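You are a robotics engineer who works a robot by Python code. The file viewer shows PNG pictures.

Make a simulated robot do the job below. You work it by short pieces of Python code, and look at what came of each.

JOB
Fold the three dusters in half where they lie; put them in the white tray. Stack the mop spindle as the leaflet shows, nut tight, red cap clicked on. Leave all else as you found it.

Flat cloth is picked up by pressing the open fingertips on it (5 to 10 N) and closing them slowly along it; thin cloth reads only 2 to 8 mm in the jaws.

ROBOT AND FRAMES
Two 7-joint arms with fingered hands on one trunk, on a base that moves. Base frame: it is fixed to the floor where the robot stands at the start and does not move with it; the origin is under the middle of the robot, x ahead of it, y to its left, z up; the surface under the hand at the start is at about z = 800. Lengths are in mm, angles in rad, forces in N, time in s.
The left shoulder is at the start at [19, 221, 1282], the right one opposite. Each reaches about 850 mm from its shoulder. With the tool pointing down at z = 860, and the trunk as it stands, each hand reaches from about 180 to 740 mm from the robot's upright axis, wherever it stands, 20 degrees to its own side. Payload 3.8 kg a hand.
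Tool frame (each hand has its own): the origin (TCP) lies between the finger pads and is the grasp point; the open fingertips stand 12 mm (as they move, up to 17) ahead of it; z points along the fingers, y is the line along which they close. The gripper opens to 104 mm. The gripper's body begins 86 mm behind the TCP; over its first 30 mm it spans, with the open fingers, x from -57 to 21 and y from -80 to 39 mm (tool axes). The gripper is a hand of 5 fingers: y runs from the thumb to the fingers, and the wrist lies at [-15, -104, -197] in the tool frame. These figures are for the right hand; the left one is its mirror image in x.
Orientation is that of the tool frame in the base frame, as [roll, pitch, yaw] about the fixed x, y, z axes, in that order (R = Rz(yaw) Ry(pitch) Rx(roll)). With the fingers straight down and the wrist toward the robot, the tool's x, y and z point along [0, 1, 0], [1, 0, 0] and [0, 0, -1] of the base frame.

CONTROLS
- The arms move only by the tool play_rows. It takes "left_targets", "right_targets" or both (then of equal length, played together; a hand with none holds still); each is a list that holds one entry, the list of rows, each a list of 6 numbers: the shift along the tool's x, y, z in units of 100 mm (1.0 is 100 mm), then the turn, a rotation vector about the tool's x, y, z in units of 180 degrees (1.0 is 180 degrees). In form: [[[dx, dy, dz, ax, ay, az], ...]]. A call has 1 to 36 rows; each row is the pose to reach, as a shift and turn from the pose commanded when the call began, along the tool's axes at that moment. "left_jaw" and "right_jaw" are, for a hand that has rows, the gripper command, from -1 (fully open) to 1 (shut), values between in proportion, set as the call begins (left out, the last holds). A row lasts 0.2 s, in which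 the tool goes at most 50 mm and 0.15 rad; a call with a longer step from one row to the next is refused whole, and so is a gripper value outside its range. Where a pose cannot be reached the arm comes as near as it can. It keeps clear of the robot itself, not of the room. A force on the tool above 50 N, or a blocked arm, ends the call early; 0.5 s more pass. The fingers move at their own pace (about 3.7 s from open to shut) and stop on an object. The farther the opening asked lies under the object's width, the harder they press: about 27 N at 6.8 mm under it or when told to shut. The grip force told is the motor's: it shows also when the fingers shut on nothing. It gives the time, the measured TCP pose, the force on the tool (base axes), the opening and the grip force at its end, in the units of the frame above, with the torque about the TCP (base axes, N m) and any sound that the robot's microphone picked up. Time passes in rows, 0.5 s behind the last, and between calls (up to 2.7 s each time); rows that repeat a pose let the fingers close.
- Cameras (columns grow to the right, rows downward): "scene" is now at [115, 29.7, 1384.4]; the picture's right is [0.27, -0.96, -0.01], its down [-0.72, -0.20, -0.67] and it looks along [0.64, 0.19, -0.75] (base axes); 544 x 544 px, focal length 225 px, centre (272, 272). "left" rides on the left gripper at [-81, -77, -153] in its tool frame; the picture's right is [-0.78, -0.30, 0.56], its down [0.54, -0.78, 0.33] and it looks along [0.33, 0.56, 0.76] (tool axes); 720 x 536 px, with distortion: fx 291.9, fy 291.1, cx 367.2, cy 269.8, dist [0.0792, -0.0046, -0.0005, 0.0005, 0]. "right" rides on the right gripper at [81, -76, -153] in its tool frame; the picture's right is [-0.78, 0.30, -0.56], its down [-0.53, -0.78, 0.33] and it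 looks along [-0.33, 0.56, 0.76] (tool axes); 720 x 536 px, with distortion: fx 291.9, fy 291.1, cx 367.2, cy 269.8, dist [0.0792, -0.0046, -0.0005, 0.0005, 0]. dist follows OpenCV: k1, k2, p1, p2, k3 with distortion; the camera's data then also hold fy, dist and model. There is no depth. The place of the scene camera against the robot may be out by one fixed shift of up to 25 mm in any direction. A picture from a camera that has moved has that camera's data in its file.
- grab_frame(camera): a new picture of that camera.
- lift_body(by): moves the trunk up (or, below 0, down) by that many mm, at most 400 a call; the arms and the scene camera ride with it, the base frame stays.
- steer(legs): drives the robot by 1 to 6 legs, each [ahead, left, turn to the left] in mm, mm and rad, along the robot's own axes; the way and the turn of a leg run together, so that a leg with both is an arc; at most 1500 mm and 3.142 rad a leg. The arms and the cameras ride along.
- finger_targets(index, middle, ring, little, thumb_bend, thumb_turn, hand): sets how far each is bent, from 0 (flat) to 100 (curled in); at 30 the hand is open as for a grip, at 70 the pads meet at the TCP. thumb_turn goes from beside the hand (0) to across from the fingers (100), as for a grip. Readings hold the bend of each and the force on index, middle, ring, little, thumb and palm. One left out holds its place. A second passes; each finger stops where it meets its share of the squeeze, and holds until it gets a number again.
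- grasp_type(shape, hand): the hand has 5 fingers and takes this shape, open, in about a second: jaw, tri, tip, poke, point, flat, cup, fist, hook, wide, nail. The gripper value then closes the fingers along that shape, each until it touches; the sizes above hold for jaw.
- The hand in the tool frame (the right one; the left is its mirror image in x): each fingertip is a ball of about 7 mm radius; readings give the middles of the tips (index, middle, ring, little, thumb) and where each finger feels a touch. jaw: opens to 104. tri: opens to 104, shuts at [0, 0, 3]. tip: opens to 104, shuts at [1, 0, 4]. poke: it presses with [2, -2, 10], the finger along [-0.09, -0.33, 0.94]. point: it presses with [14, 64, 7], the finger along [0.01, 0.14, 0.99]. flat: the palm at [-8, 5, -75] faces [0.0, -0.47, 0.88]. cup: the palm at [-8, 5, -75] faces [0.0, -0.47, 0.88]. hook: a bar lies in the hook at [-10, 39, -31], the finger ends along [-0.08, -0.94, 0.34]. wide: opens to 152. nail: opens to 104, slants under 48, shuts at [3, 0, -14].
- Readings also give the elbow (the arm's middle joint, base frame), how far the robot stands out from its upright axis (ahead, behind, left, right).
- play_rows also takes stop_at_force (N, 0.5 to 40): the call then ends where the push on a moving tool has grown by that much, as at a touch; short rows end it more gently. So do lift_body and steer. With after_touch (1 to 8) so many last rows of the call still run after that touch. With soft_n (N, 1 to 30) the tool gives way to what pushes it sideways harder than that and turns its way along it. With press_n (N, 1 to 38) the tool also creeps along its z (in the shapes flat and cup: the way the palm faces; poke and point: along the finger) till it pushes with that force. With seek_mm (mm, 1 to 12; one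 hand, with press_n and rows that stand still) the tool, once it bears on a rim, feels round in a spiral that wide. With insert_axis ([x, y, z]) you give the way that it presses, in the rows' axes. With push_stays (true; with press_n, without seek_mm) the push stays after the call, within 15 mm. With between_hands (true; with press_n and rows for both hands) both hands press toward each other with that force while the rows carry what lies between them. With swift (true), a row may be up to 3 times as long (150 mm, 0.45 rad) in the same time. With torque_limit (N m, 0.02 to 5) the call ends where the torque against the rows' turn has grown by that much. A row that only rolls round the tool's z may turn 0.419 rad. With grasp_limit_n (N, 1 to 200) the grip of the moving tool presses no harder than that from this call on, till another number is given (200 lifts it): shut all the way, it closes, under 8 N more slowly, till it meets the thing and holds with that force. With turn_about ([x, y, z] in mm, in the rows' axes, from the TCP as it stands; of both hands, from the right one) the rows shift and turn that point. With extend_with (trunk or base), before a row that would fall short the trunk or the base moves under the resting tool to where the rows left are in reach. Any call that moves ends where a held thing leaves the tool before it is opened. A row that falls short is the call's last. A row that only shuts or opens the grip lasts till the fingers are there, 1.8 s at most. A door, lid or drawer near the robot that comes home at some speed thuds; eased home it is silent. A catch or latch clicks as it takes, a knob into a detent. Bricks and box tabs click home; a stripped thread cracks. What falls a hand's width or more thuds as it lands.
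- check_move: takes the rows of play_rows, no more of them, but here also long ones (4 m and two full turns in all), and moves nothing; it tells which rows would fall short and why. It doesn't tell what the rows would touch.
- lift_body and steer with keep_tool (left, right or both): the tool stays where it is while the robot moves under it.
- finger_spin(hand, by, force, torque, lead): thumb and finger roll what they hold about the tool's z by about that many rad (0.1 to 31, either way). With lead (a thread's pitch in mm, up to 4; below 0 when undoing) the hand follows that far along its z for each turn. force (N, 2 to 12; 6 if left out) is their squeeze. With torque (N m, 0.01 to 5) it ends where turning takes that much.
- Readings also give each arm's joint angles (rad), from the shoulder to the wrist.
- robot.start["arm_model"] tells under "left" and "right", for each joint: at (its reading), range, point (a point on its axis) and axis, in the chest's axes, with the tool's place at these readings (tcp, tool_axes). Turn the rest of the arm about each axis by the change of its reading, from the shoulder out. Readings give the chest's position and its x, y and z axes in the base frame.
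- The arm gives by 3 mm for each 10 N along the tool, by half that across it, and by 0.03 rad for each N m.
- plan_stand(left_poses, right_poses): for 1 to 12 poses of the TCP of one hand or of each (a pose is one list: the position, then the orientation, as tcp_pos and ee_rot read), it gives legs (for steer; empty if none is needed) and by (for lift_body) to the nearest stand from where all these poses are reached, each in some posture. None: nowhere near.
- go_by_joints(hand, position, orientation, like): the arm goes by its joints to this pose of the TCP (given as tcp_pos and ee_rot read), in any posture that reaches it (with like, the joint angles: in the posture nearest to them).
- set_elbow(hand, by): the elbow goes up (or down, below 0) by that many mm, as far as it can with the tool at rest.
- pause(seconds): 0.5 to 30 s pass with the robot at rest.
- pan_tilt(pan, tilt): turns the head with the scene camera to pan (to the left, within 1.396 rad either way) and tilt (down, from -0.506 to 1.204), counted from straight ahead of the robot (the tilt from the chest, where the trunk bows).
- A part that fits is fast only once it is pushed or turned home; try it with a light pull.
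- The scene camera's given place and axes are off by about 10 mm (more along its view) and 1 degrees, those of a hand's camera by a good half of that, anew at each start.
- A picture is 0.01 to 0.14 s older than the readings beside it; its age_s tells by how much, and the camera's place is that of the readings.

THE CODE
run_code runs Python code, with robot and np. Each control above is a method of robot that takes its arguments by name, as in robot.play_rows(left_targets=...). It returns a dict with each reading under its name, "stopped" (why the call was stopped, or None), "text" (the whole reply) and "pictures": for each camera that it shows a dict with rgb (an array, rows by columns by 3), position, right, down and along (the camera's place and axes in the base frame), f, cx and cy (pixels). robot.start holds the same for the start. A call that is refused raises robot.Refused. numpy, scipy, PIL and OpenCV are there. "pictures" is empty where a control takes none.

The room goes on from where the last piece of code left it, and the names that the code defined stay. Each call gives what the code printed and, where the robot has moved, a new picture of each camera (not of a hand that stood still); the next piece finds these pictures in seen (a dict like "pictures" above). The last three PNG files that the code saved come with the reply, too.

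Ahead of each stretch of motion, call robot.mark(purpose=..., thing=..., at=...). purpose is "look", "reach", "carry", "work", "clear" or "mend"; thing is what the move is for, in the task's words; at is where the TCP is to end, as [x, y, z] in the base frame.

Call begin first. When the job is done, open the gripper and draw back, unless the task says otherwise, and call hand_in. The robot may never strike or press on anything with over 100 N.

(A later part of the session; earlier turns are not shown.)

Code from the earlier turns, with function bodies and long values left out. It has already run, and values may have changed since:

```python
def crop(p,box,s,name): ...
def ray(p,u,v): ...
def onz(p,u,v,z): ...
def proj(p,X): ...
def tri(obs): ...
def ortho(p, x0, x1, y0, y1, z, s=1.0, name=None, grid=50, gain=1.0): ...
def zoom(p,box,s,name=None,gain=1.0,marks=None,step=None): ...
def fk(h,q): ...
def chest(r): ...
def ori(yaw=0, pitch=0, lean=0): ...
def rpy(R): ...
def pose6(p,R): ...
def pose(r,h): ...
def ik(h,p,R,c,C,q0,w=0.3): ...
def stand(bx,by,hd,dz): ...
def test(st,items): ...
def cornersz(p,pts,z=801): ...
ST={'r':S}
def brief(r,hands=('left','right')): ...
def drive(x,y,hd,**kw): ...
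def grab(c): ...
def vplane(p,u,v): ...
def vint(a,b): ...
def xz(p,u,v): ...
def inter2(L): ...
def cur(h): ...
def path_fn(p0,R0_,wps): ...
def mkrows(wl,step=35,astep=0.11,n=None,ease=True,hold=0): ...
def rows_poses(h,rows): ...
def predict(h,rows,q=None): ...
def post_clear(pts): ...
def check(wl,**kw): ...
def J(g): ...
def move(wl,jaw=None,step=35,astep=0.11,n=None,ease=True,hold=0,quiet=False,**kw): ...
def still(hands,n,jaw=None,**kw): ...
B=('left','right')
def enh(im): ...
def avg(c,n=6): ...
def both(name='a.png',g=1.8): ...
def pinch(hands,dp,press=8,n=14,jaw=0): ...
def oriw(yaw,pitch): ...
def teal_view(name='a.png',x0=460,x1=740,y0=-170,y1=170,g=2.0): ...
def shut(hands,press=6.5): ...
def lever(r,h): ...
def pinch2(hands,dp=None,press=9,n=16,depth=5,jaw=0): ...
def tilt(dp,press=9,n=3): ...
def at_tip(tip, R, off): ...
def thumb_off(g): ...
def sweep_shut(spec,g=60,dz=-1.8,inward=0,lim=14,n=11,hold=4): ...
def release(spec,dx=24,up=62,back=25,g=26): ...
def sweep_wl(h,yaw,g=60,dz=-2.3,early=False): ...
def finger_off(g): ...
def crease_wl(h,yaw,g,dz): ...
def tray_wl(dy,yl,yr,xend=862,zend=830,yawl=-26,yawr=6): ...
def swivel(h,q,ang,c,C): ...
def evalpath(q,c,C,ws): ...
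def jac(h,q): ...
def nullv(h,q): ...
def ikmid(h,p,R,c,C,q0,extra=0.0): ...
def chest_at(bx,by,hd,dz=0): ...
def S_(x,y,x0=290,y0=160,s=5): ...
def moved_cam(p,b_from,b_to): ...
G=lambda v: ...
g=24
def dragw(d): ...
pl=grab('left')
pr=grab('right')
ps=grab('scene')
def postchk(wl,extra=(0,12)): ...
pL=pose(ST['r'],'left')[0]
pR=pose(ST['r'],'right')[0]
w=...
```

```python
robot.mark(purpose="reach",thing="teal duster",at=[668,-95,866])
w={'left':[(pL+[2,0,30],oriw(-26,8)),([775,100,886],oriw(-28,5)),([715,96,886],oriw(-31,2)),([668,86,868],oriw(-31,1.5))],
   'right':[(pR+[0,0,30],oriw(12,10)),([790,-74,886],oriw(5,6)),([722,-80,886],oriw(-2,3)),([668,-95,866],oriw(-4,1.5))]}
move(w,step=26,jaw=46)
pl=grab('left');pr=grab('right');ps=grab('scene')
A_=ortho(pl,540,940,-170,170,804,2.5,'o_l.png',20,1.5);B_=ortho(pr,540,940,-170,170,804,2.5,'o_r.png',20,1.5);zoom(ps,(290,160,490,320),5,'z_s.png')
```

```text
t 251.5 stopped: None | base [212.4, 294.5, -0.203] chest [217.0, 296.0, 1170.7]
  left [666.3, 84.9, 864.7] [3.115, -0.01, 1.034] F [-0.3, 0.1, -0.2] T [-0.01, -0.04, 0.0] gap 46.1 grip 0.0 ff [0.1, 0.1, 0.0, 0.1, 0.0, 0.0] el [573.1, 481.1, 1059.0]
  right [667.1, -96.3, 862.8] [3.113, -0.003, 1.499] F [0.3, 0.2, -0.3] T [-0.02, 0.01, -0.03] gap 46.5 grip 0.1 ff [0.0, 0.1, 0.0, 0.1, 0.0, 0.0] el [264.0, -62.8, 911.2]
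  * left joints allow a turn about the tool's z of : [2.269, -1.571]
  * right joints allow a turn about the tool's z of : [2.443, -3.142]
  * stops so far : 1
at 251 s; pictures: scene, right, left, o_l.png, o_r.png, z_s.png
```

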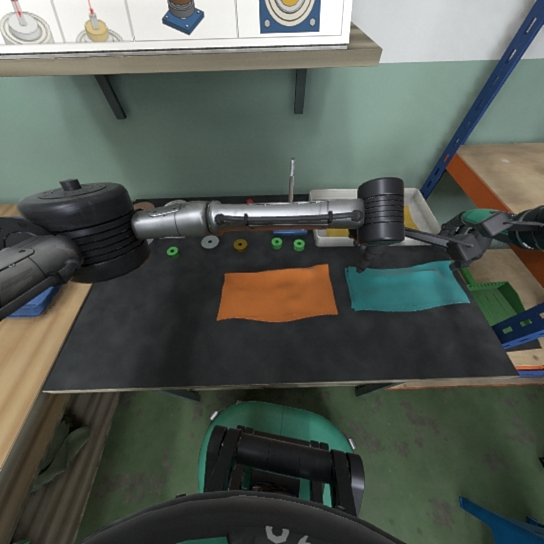

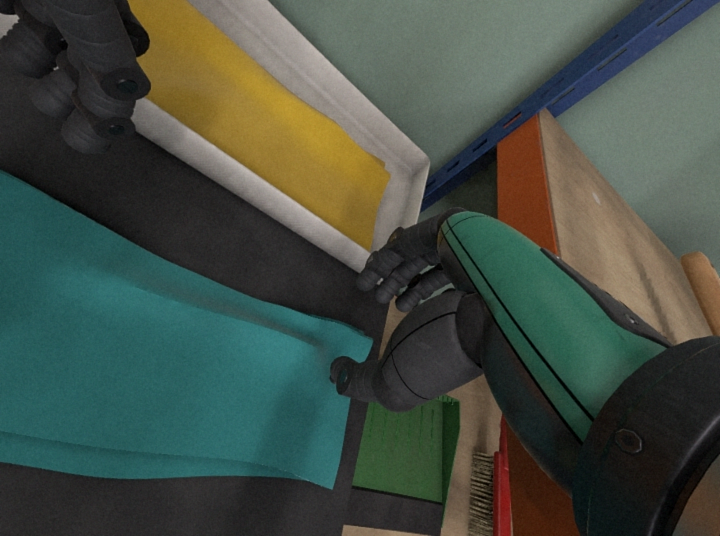

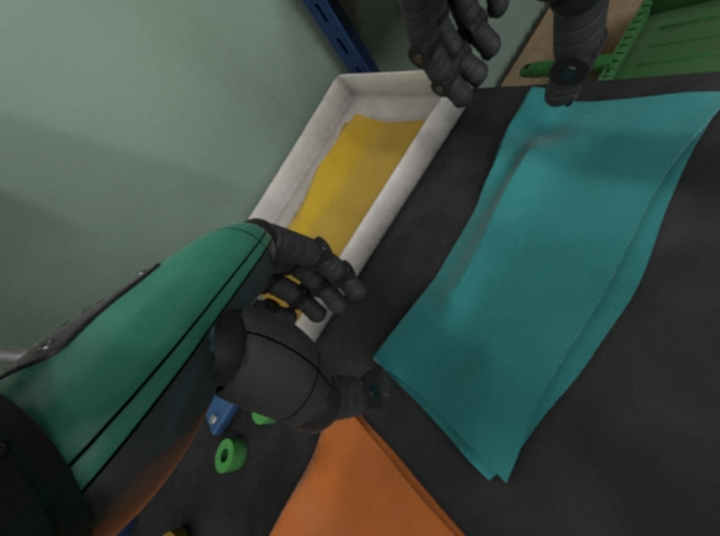

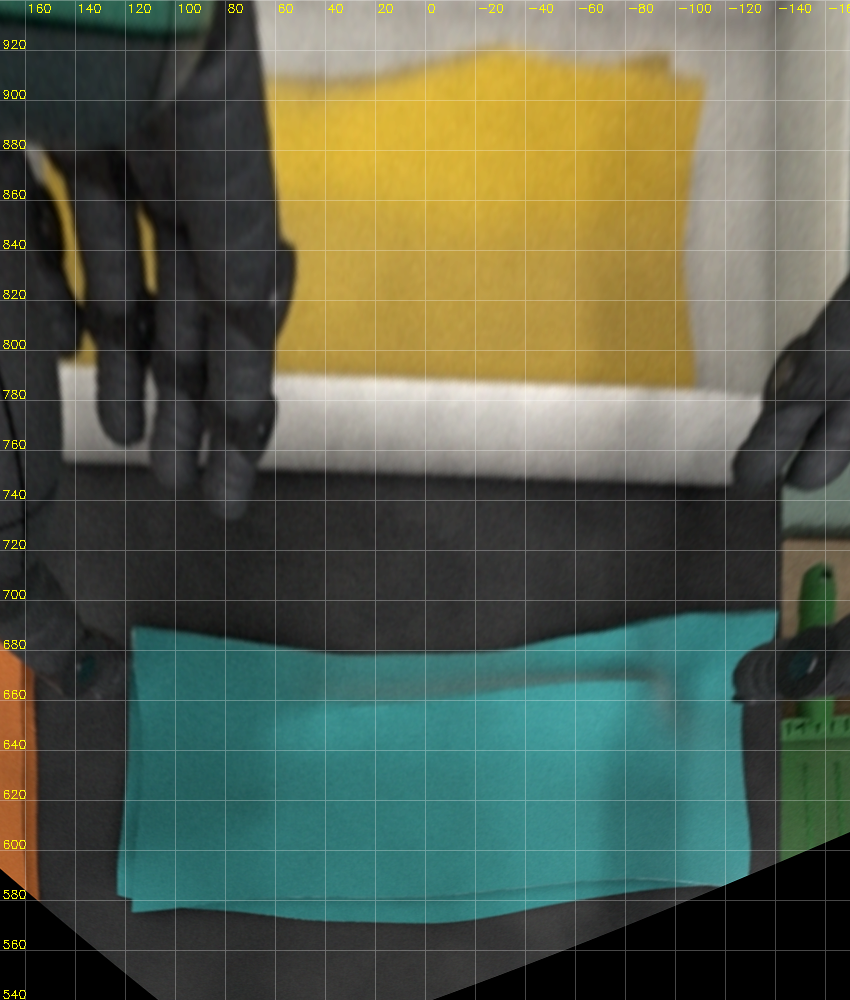

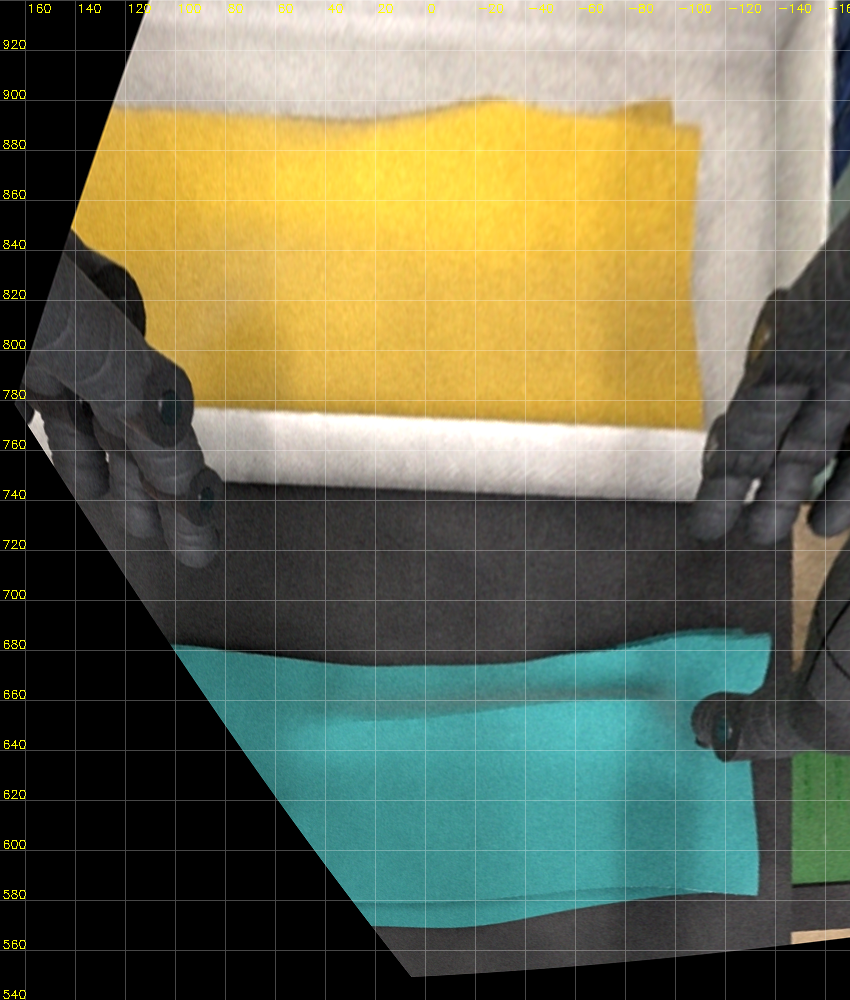

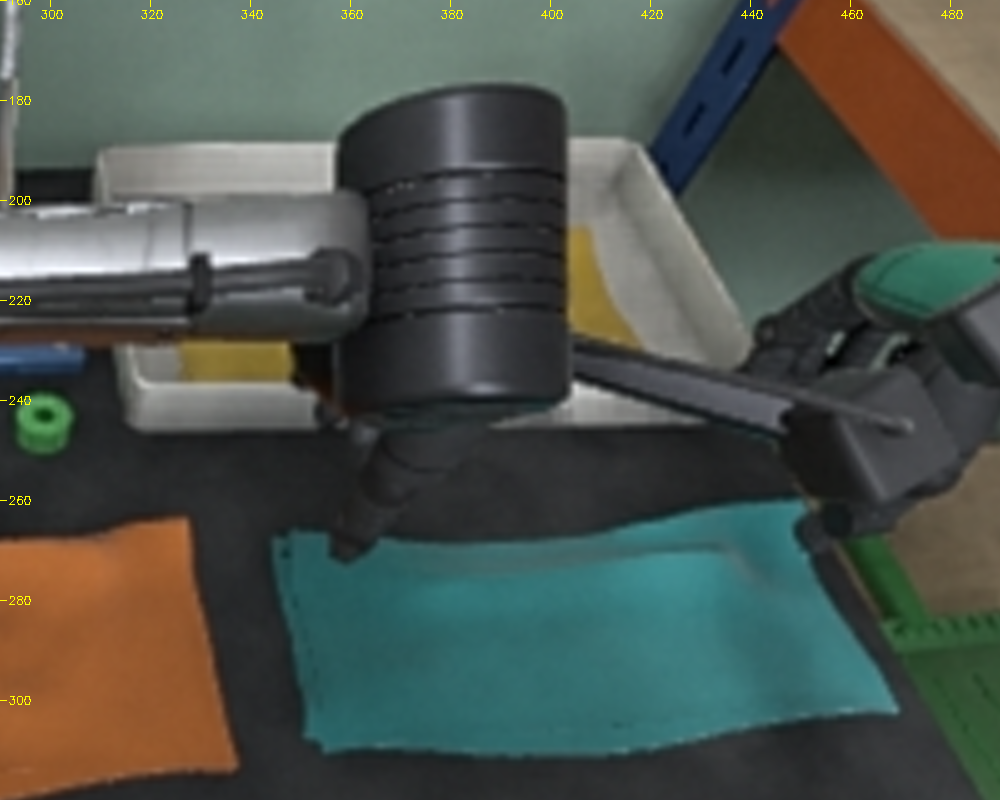

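```python
g=52
RL=ori(-31,1.5);RR_=ori(-4,1.5)
pL=at_tip([643,90,814],RL,thumb_off(g));pR=at_tip([640,-94,812],RR_,thumb_off(g));print(pL,pR)
robot.mark(purpose="reach",thing="teal duster",at=[float(v) for v in pR])
move({'left':[(pL+[0,0,16],RL),(pL,RL)],'right':[(pR+[0,0,16],RR_),(pR,RR_)]},jaw=g,n=6)
still(B,4,press_n=3)
both('both.png')
```

```text
[671.21  73.05 817.86] [672.83 -96.3  815.86]
t 253.2 stopped: None | base [212.4, 294.5, -0.203] chest [217.2, 296.1, 1170.7]
  left [671.7, 73.4, 817.3] [3.113, -0.004, 1.031] F [0.2, -0.3, -0.2] T [0.05, 0.03, 0.0] gap 51.5 grip 0.0 ff [0.0, 0.0, 0.1, 0.0, 0.0, 0.0] el [564.0, 469.0, 1042.9]
  right [672.5, -95.8, 815.5] [3.116, -0.002, 1.499] F [0.1, 0.3, 0.1] T [-0.03, 0.01, -0.03] gap 51.0 grip 0.1 ff [0.1, 0.0, 0.1, 0.0, 0.0, 0.0] el [254.0, -54.0, 904.0]
  * left joints allow a turn about the tool's z of : [1.92, -1.222]
  * right joints allow a turn about the tool's z of : [3.491, -3.142]
  * stops so far : 1
t 254.5 stopped: None | base [212.4, 294.4, -0.203] chest [216.6, 296.4, 1170.8]
  left [671.7, 73.3, 813.4] [3.113, -0.004, 1.031] F [0.1, -0.1, 2.5] T [0.07, 0.08, -0.01] gap 51.6 grip 0.1 ff [0.0, 0.1, 0.0, 0.0, 0.1, 0.0] el [562.9, 469.0, 1041.2]
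  right [672.2, -95.5, 812.3] [3.117, -0.002, 1.499] F [0.5, -0.2, 3.7] T [-0.01, 0.16, 0.0] gap 51.2 grip 0.1 ff [0.0, 0.1, 0.0, 0.0, 0.0, 0.0] el [254.0, -54.0, 904.0]
  * left_mean force : [0.09, -0.31, 0.55]
  * right_mean force : [0.34, 0.01, 1.47]
  * left joints allow a turn about the tool's z of : [1.92, -1.222]
  * right joints allow a turn about the tool's z of : [3.491, -3.142]
  * stops so far : 1
at 254 s; pictures: scene, right, left, both.png
```

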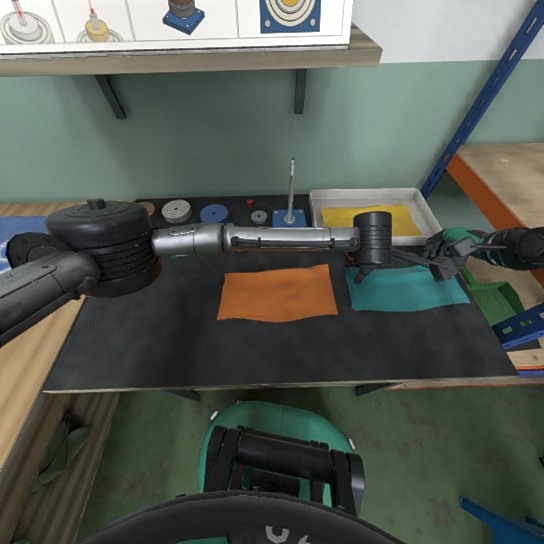

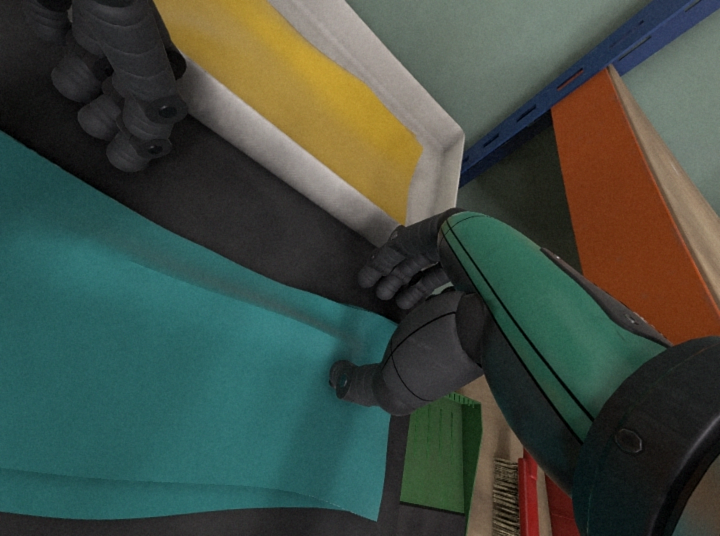

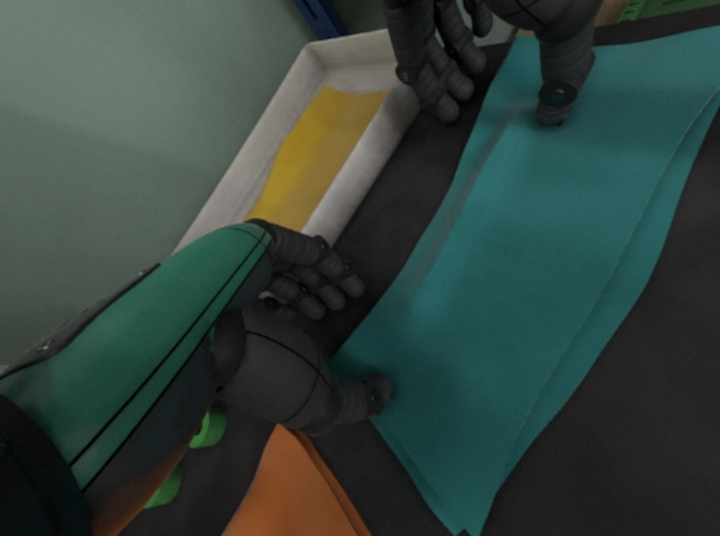

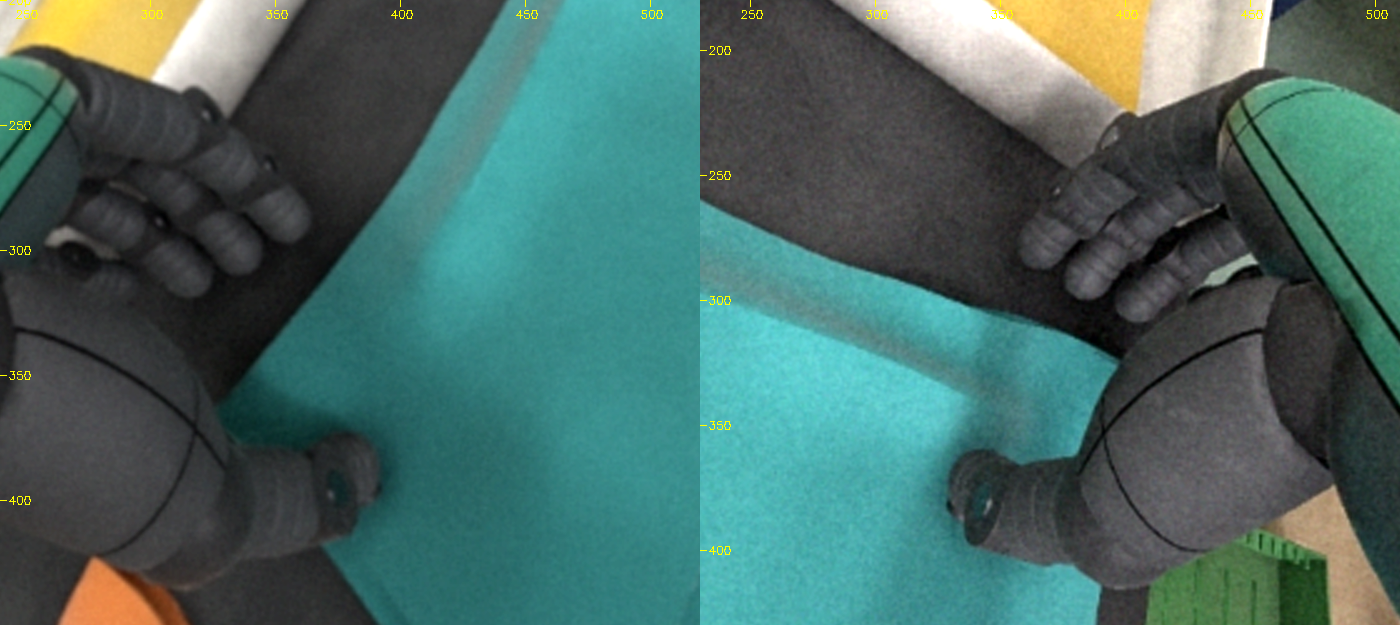

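```python
move({'left':crease_wl('left',-31,52,-1.2),'right':crease_wl('right',-4,52,-0.9)},jaw=0,n=9,ease=False,hold=4,grasp_limit_n=14)
both('both0.png')
robot.mark(purpose="carry",thing="teal duster",at=[875,-78,838])
pL=pose(ST['r'],'left')[0];pR=pose(ST['r'],'right')[0]
move({'left':[(pL+[6,0,32],ori(-31,0))],'right':[(pR+[6,0,32],ori(-4,0))]},n=4)
both('both.png')
```

```text
t 257.6 stopped: None | base [212.4, 294.5, -0.203] chest [217.1, 296.5, 1170.4]
  left [652.5, 85.9, 813.9] [3.138, 0.0, 1.033] F [2.5, -0.4, 4.0] T [-0.01, -0.1, 0.01] gap 0.0 grip 13.9 ff [0.0, 0.0, 0.0, 0.1, 0.0, 0.0] el [563.0, 480.9, 1038.0]
  right [650.1, -94.1, 812.7] [3.135, 0.0, 1.499] F [2.7, 0.6, 4.8] T [-0.04, 0.01, -0.07] gap 0.0 grip 14.4 ff [0.0, 0.0, 0.0, 0.0, 0.1, 0.1] el [235.0, -54.9, 902.1]
  * left_mean force : [2.26, -1.3, 3.89]
  * right_mean force : [2.67, 0.89, 5.02]
  * left joints allow a turn about the tool's z of : [2.094, -1.396]
  * right joints allow a turn about the tool's z of : [3.665, -3.142]
  * stops so far : 1
t 259.0 stopped: None | base [212.4, 294.5, -0.203] chest [217.1, 296.2, 1170.4]
  left [657.1, 85.5, 843.6] [-3.142, 0.0, 1.023] F [-0.3, -0.7, -0.2] T [-0.02, -0.03, -0.01] gap 0.0 grip 14.2 ff [0.1, 0.1, 0.0, 0.0, 0.1, 0.0] el [568.0, 482.0, 1049.0]
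  right [654.2, -93.5, 842.0] [3.138, -0.002, 1.501] F [0.1, 1.1, -0.6] T [-0.02, -0.04, -0.03] gap 0.0 grip 14.1 ff [0.1, 0.1, 0.1, 0.0, 0.0, 0.1] el [249.0, -62.2, 907.0]
  * left joints allow a turn about the tool's z of : [2.269, -1.571]
  * right joints allow a turn about the tool's z of : [2.443, -3.142]
  * stops so far : 1
at 259 s; pictures: scene, right, left, both0.png, both.png
```

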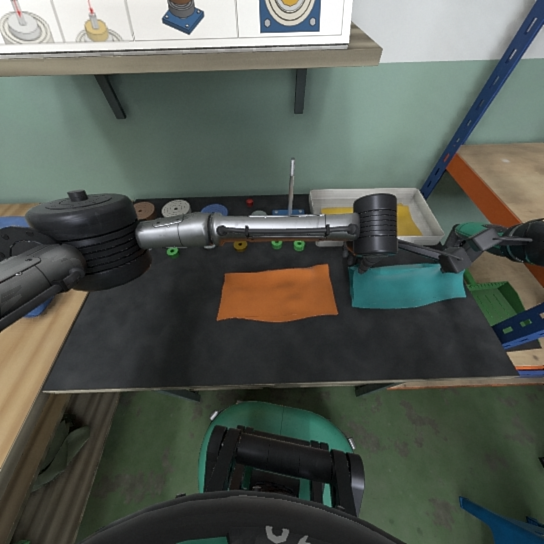

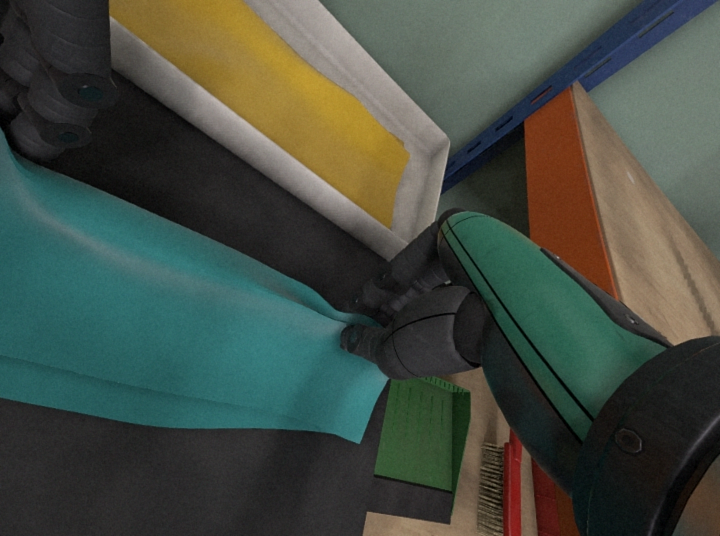

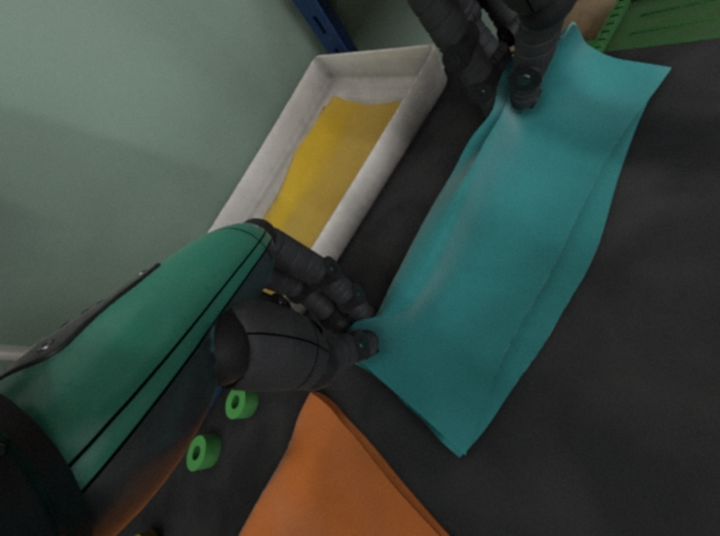

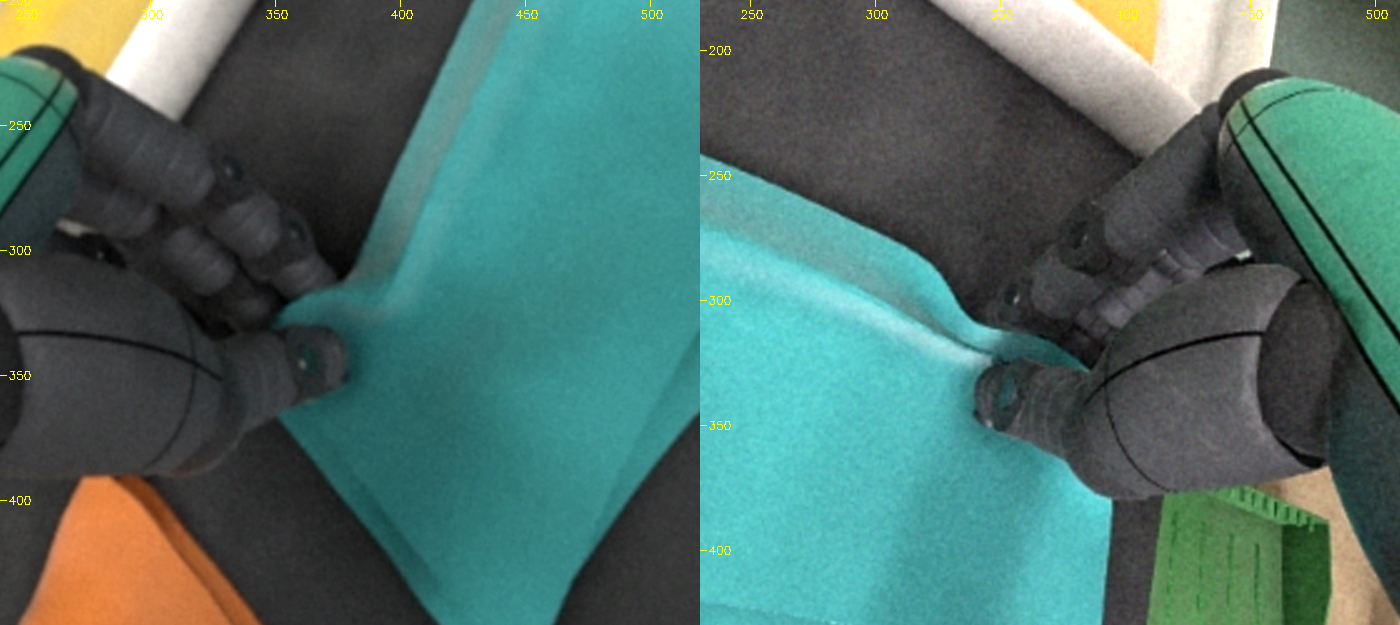

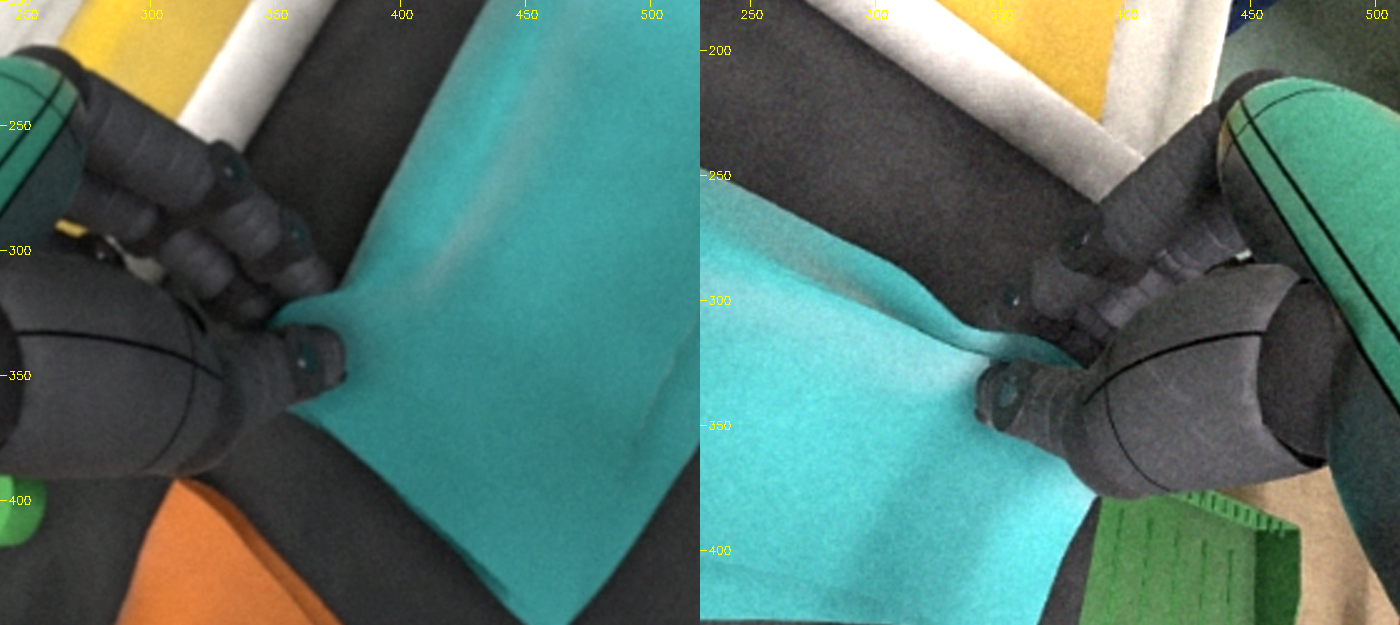

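```python
robot.mark(purpose="carry",thing="teal duster",at=[857,-77,832])
w={'left':[([685,96,888],oriw(-31,0)),([735,102,905],oriw(-31,0)),([783,102,888],oriw(-30,0)),([822,102,860],oriw(-29,-2)),([858,102,836],oriw(-28,-4))],
   'right':[([683,-83,886],oriw(-4,0)),([734,-77,903],oriw(-3,0)),([782,-77,885],oriw(-2,0)),([821,-77,857],oriw(0,-2)),([857,-77,832],oriw(1,-5))]}
check(w,step=24);postchk(w)
```

```text
14 rows; every row is in reach
left fingertips at the last pose, as now bent (base frame): [[862.0, 92.0, 831.0], [867.0, 110.0, 829.0], [871.0, 127.0, 834.0], [881.0, 140.0, 846.0], [851.0, 105.0, 832.0]]
right fingertips at the last pose, as now bent (base frame): [[859.0, -68.0, 827.0], [859.0, -88.0, 826.0], [858.0, -105.0, 830.0], [861.0, -120.0, 843.0], [846.0, -76.0, 828.0]]
  left maxerr 0.0 q [ 1.38 -0.07 -1.33  0.64  0.93 -0.93  0.51] elbow [ 562.  401. 1083.] post 333
  right maxerr 0.0 q [ 1.08  0.19 -0.23  0.77  0.41 -1.15 -0.21] elbow [ 448.  -26. 1023.] post 91
   [683 -83 886] err 0.0 elbow [ 267. -171. 1010.] post [71, 63] [ 0.56  0.93 -0.42  1.9   0.8  -1.24  0.41]
   [734 -77 903] err 0.0 elbow [ 321. -141.  996.] post [75, 62] [ 0.73  0.73 -0.43  1.72  0.73 -1.33  0.29]
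   [782 -77 885] err 0.0 elbow [ 362. -106.  988.] post [88, 72] [ 0.82  0.56 -0.43  1.47  0.65 -1.29  0.15]
   [821 -77 857] err 0.0 elbow [401. -70. 992.] post [108, 95] [ 0.91  0.39 -0.38  1.18  0.57 -1.24 -0.02]
   [857 -77 832] err 0.0 elbow [ 448.  -28. 1023.] post [139, 128] [ 1.08  0.2  -0.25  0.77  0.43 -1.15 -0.21]
at 259 s; pictures: scene
```

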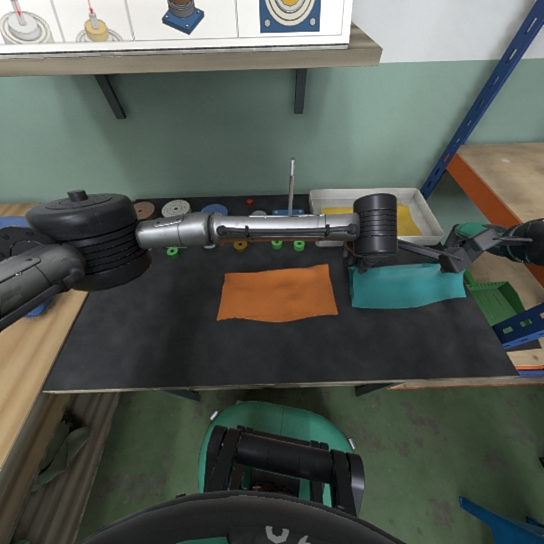

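```python
move(w,step=22)
def trayview(z=810):
    global pl,pr,ps
    pl=grab('left');pr=grab('right');ps=grab('scene')
    ortho(pl,720,940,-150,170,z,3,'o_l.png',20,1.5);ortho(pr,720,940,-150,170,z,3,'o_r.png',20,1.5);zoom(ps,(290,130,490,290),5,'z_s.png')
trayview()
```

```text
t 262.7 stopped: None | base [212.4, 294.5, -0.203] chest [217.3, 296.0, 1170.4]
  left [858.1, 102.0, 835.3] [-3.073, 0.035, 1.08] F [-0.1, -0.8, 0.0] T [0.02, 0.0, -0.01] gap 0.0 grip 14.5 ff [0.0, 0.1, 0.0, 0.0, 0.0, 0.1] el [563.0, 399.9, 1087.1]
  right [857.5, -77.2, 830.7] [-3.053, 0.002, 1.588] F [0.2, 1.5, -0.1] T [-0.1, 0.0, -0.06] gap 0.0 grip 14.2 ff [0.0, 0.0, 0.0, 0.0, 0.0, 0.0] el [447.9, -27.1, 1024.0]
  * left joints allow a turn about the tool's z of : [0.349, -0.524]
  * right joints allow a turn about the tool's z of : [1.047, -0.349]
  * stops so far : 1
at 263 s; pictures: scene, right, left, o_l.png, o_r.png, z_s.png
```

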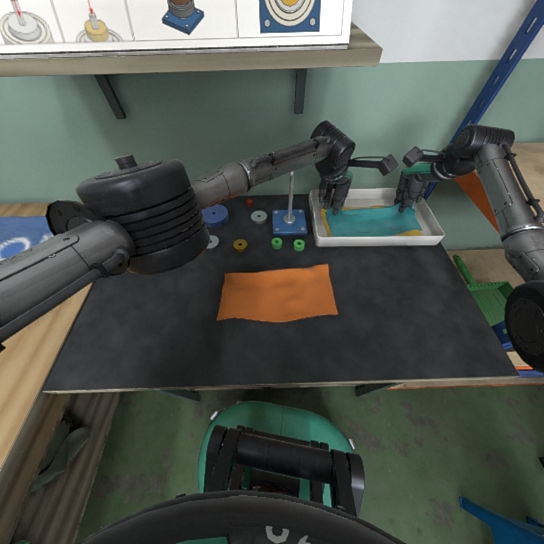

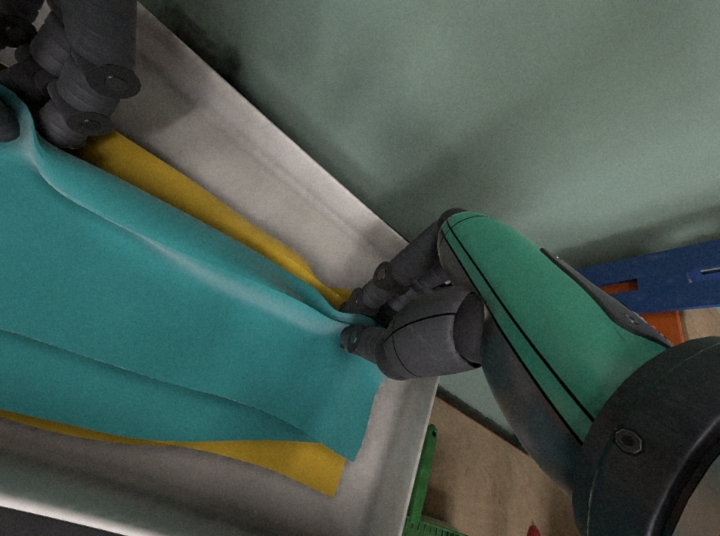

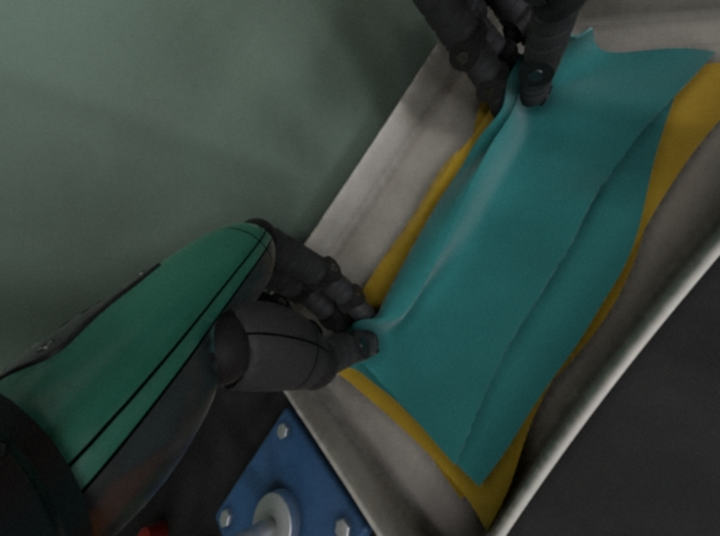

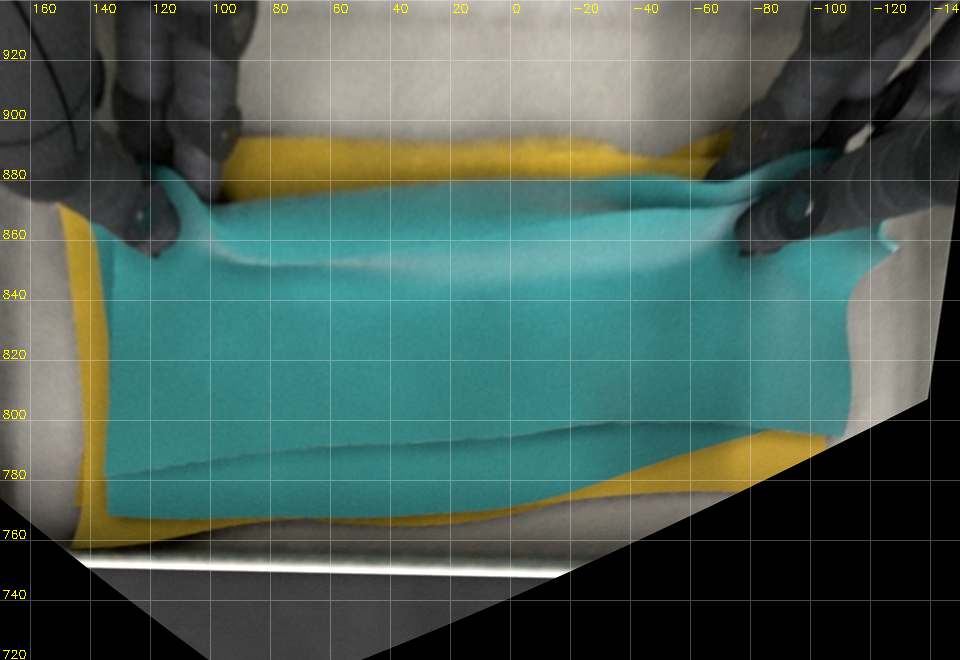

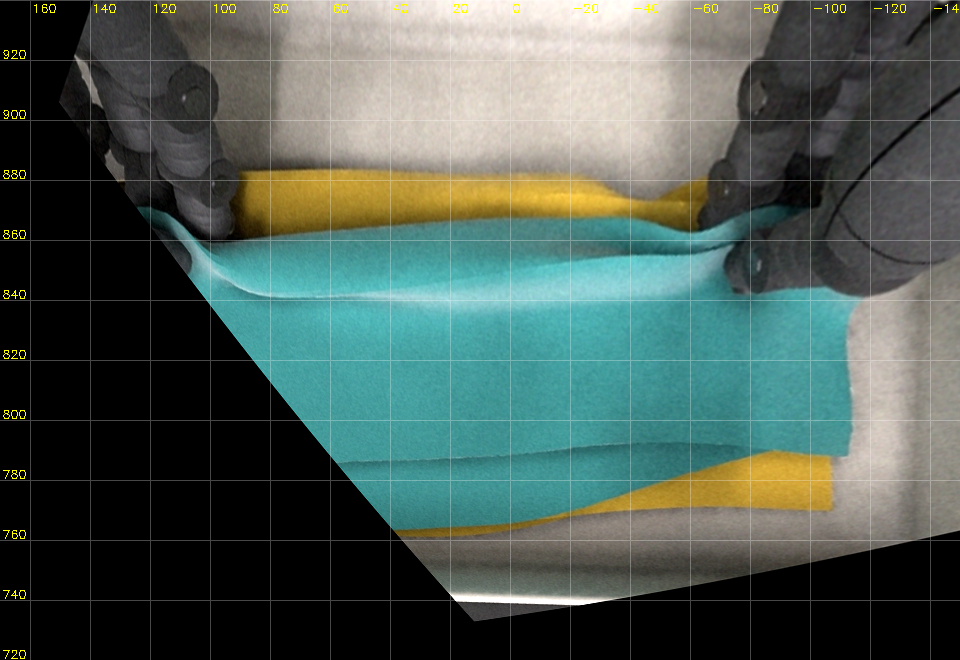

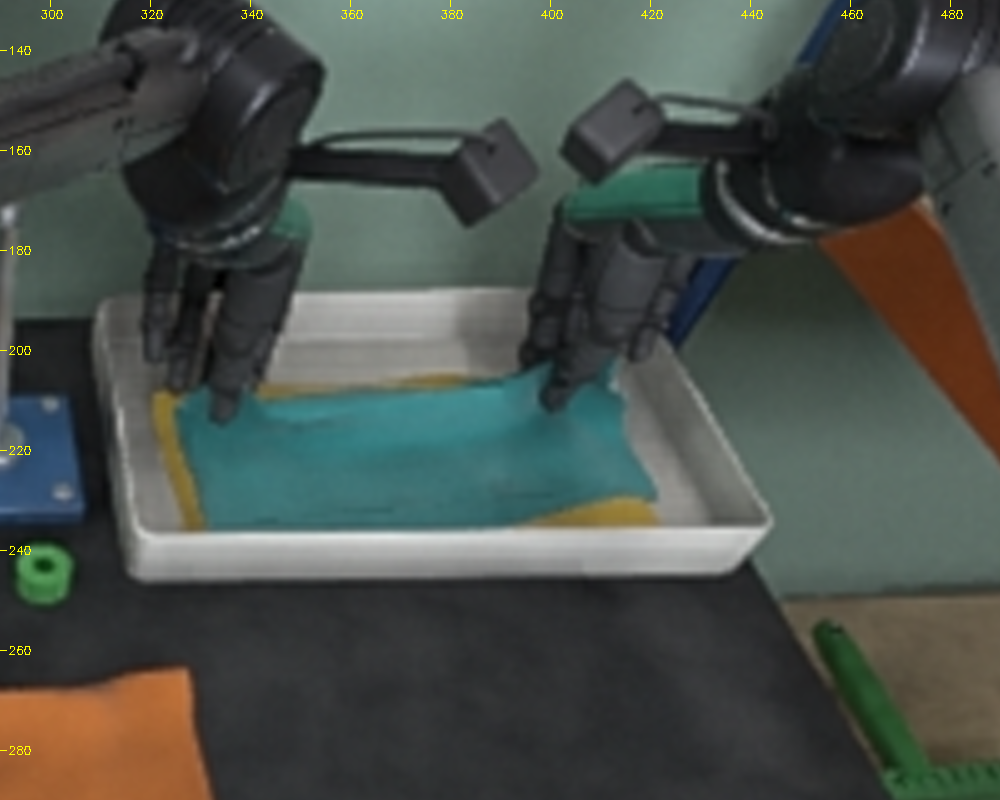

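```python
robot.mark(purpose="clear",thing="teal duster",at=[866,-77,880])
wr={'left':[([861,102,835],oriw(-28,-4)),([874,101,848],oriw(-28,1)),([866,102,882],oriw(-28,7))],
    'right':[([860,-77,830],oriw(1,-5)),([873,-77,845],oriw(1,-2)),([864,-77,880],oriw(2,6))]}
move(wr,jaw=44,n=12)
trayview(812)
```

```text
t 265.6 stopped: None | base [212.4, 294.5, -0.203] chest [217.1, 296.2, 1170.4]
  left [866.1, 102.8, 882.1] [3.028, -0.059, 1.091] F [-0.4, 0.2, -0.5] T [-0.03, -0.08, -0.01] gap 43.8 grip 0.0 ff [0.0, 0.0, 0.1, 0.1, 0.0, 0.1] el [580.0, 440.0, 1106.0]
  right [864.4, -77.1, 879.9] [3.04, 0.005, 1.604] F [0.0, -0.1, -0.3] T [0.03, -0.04, 0.02] gap 43.6 grip 0.0 ff [0.0, 0.0, 0.0, 0.0, 0.1, 0.0] el [423.9, -38.1, 995.9]
  * left joints allow a turn about the tool's z of : [0.873, -0.873]
  * right joints allow a turn about the tool's z of : [1.571, -0.698]
  * stops so far : 1
at 266 s; pictures: scene, right, left, o_l.png, o_r.png, z_s.png
```

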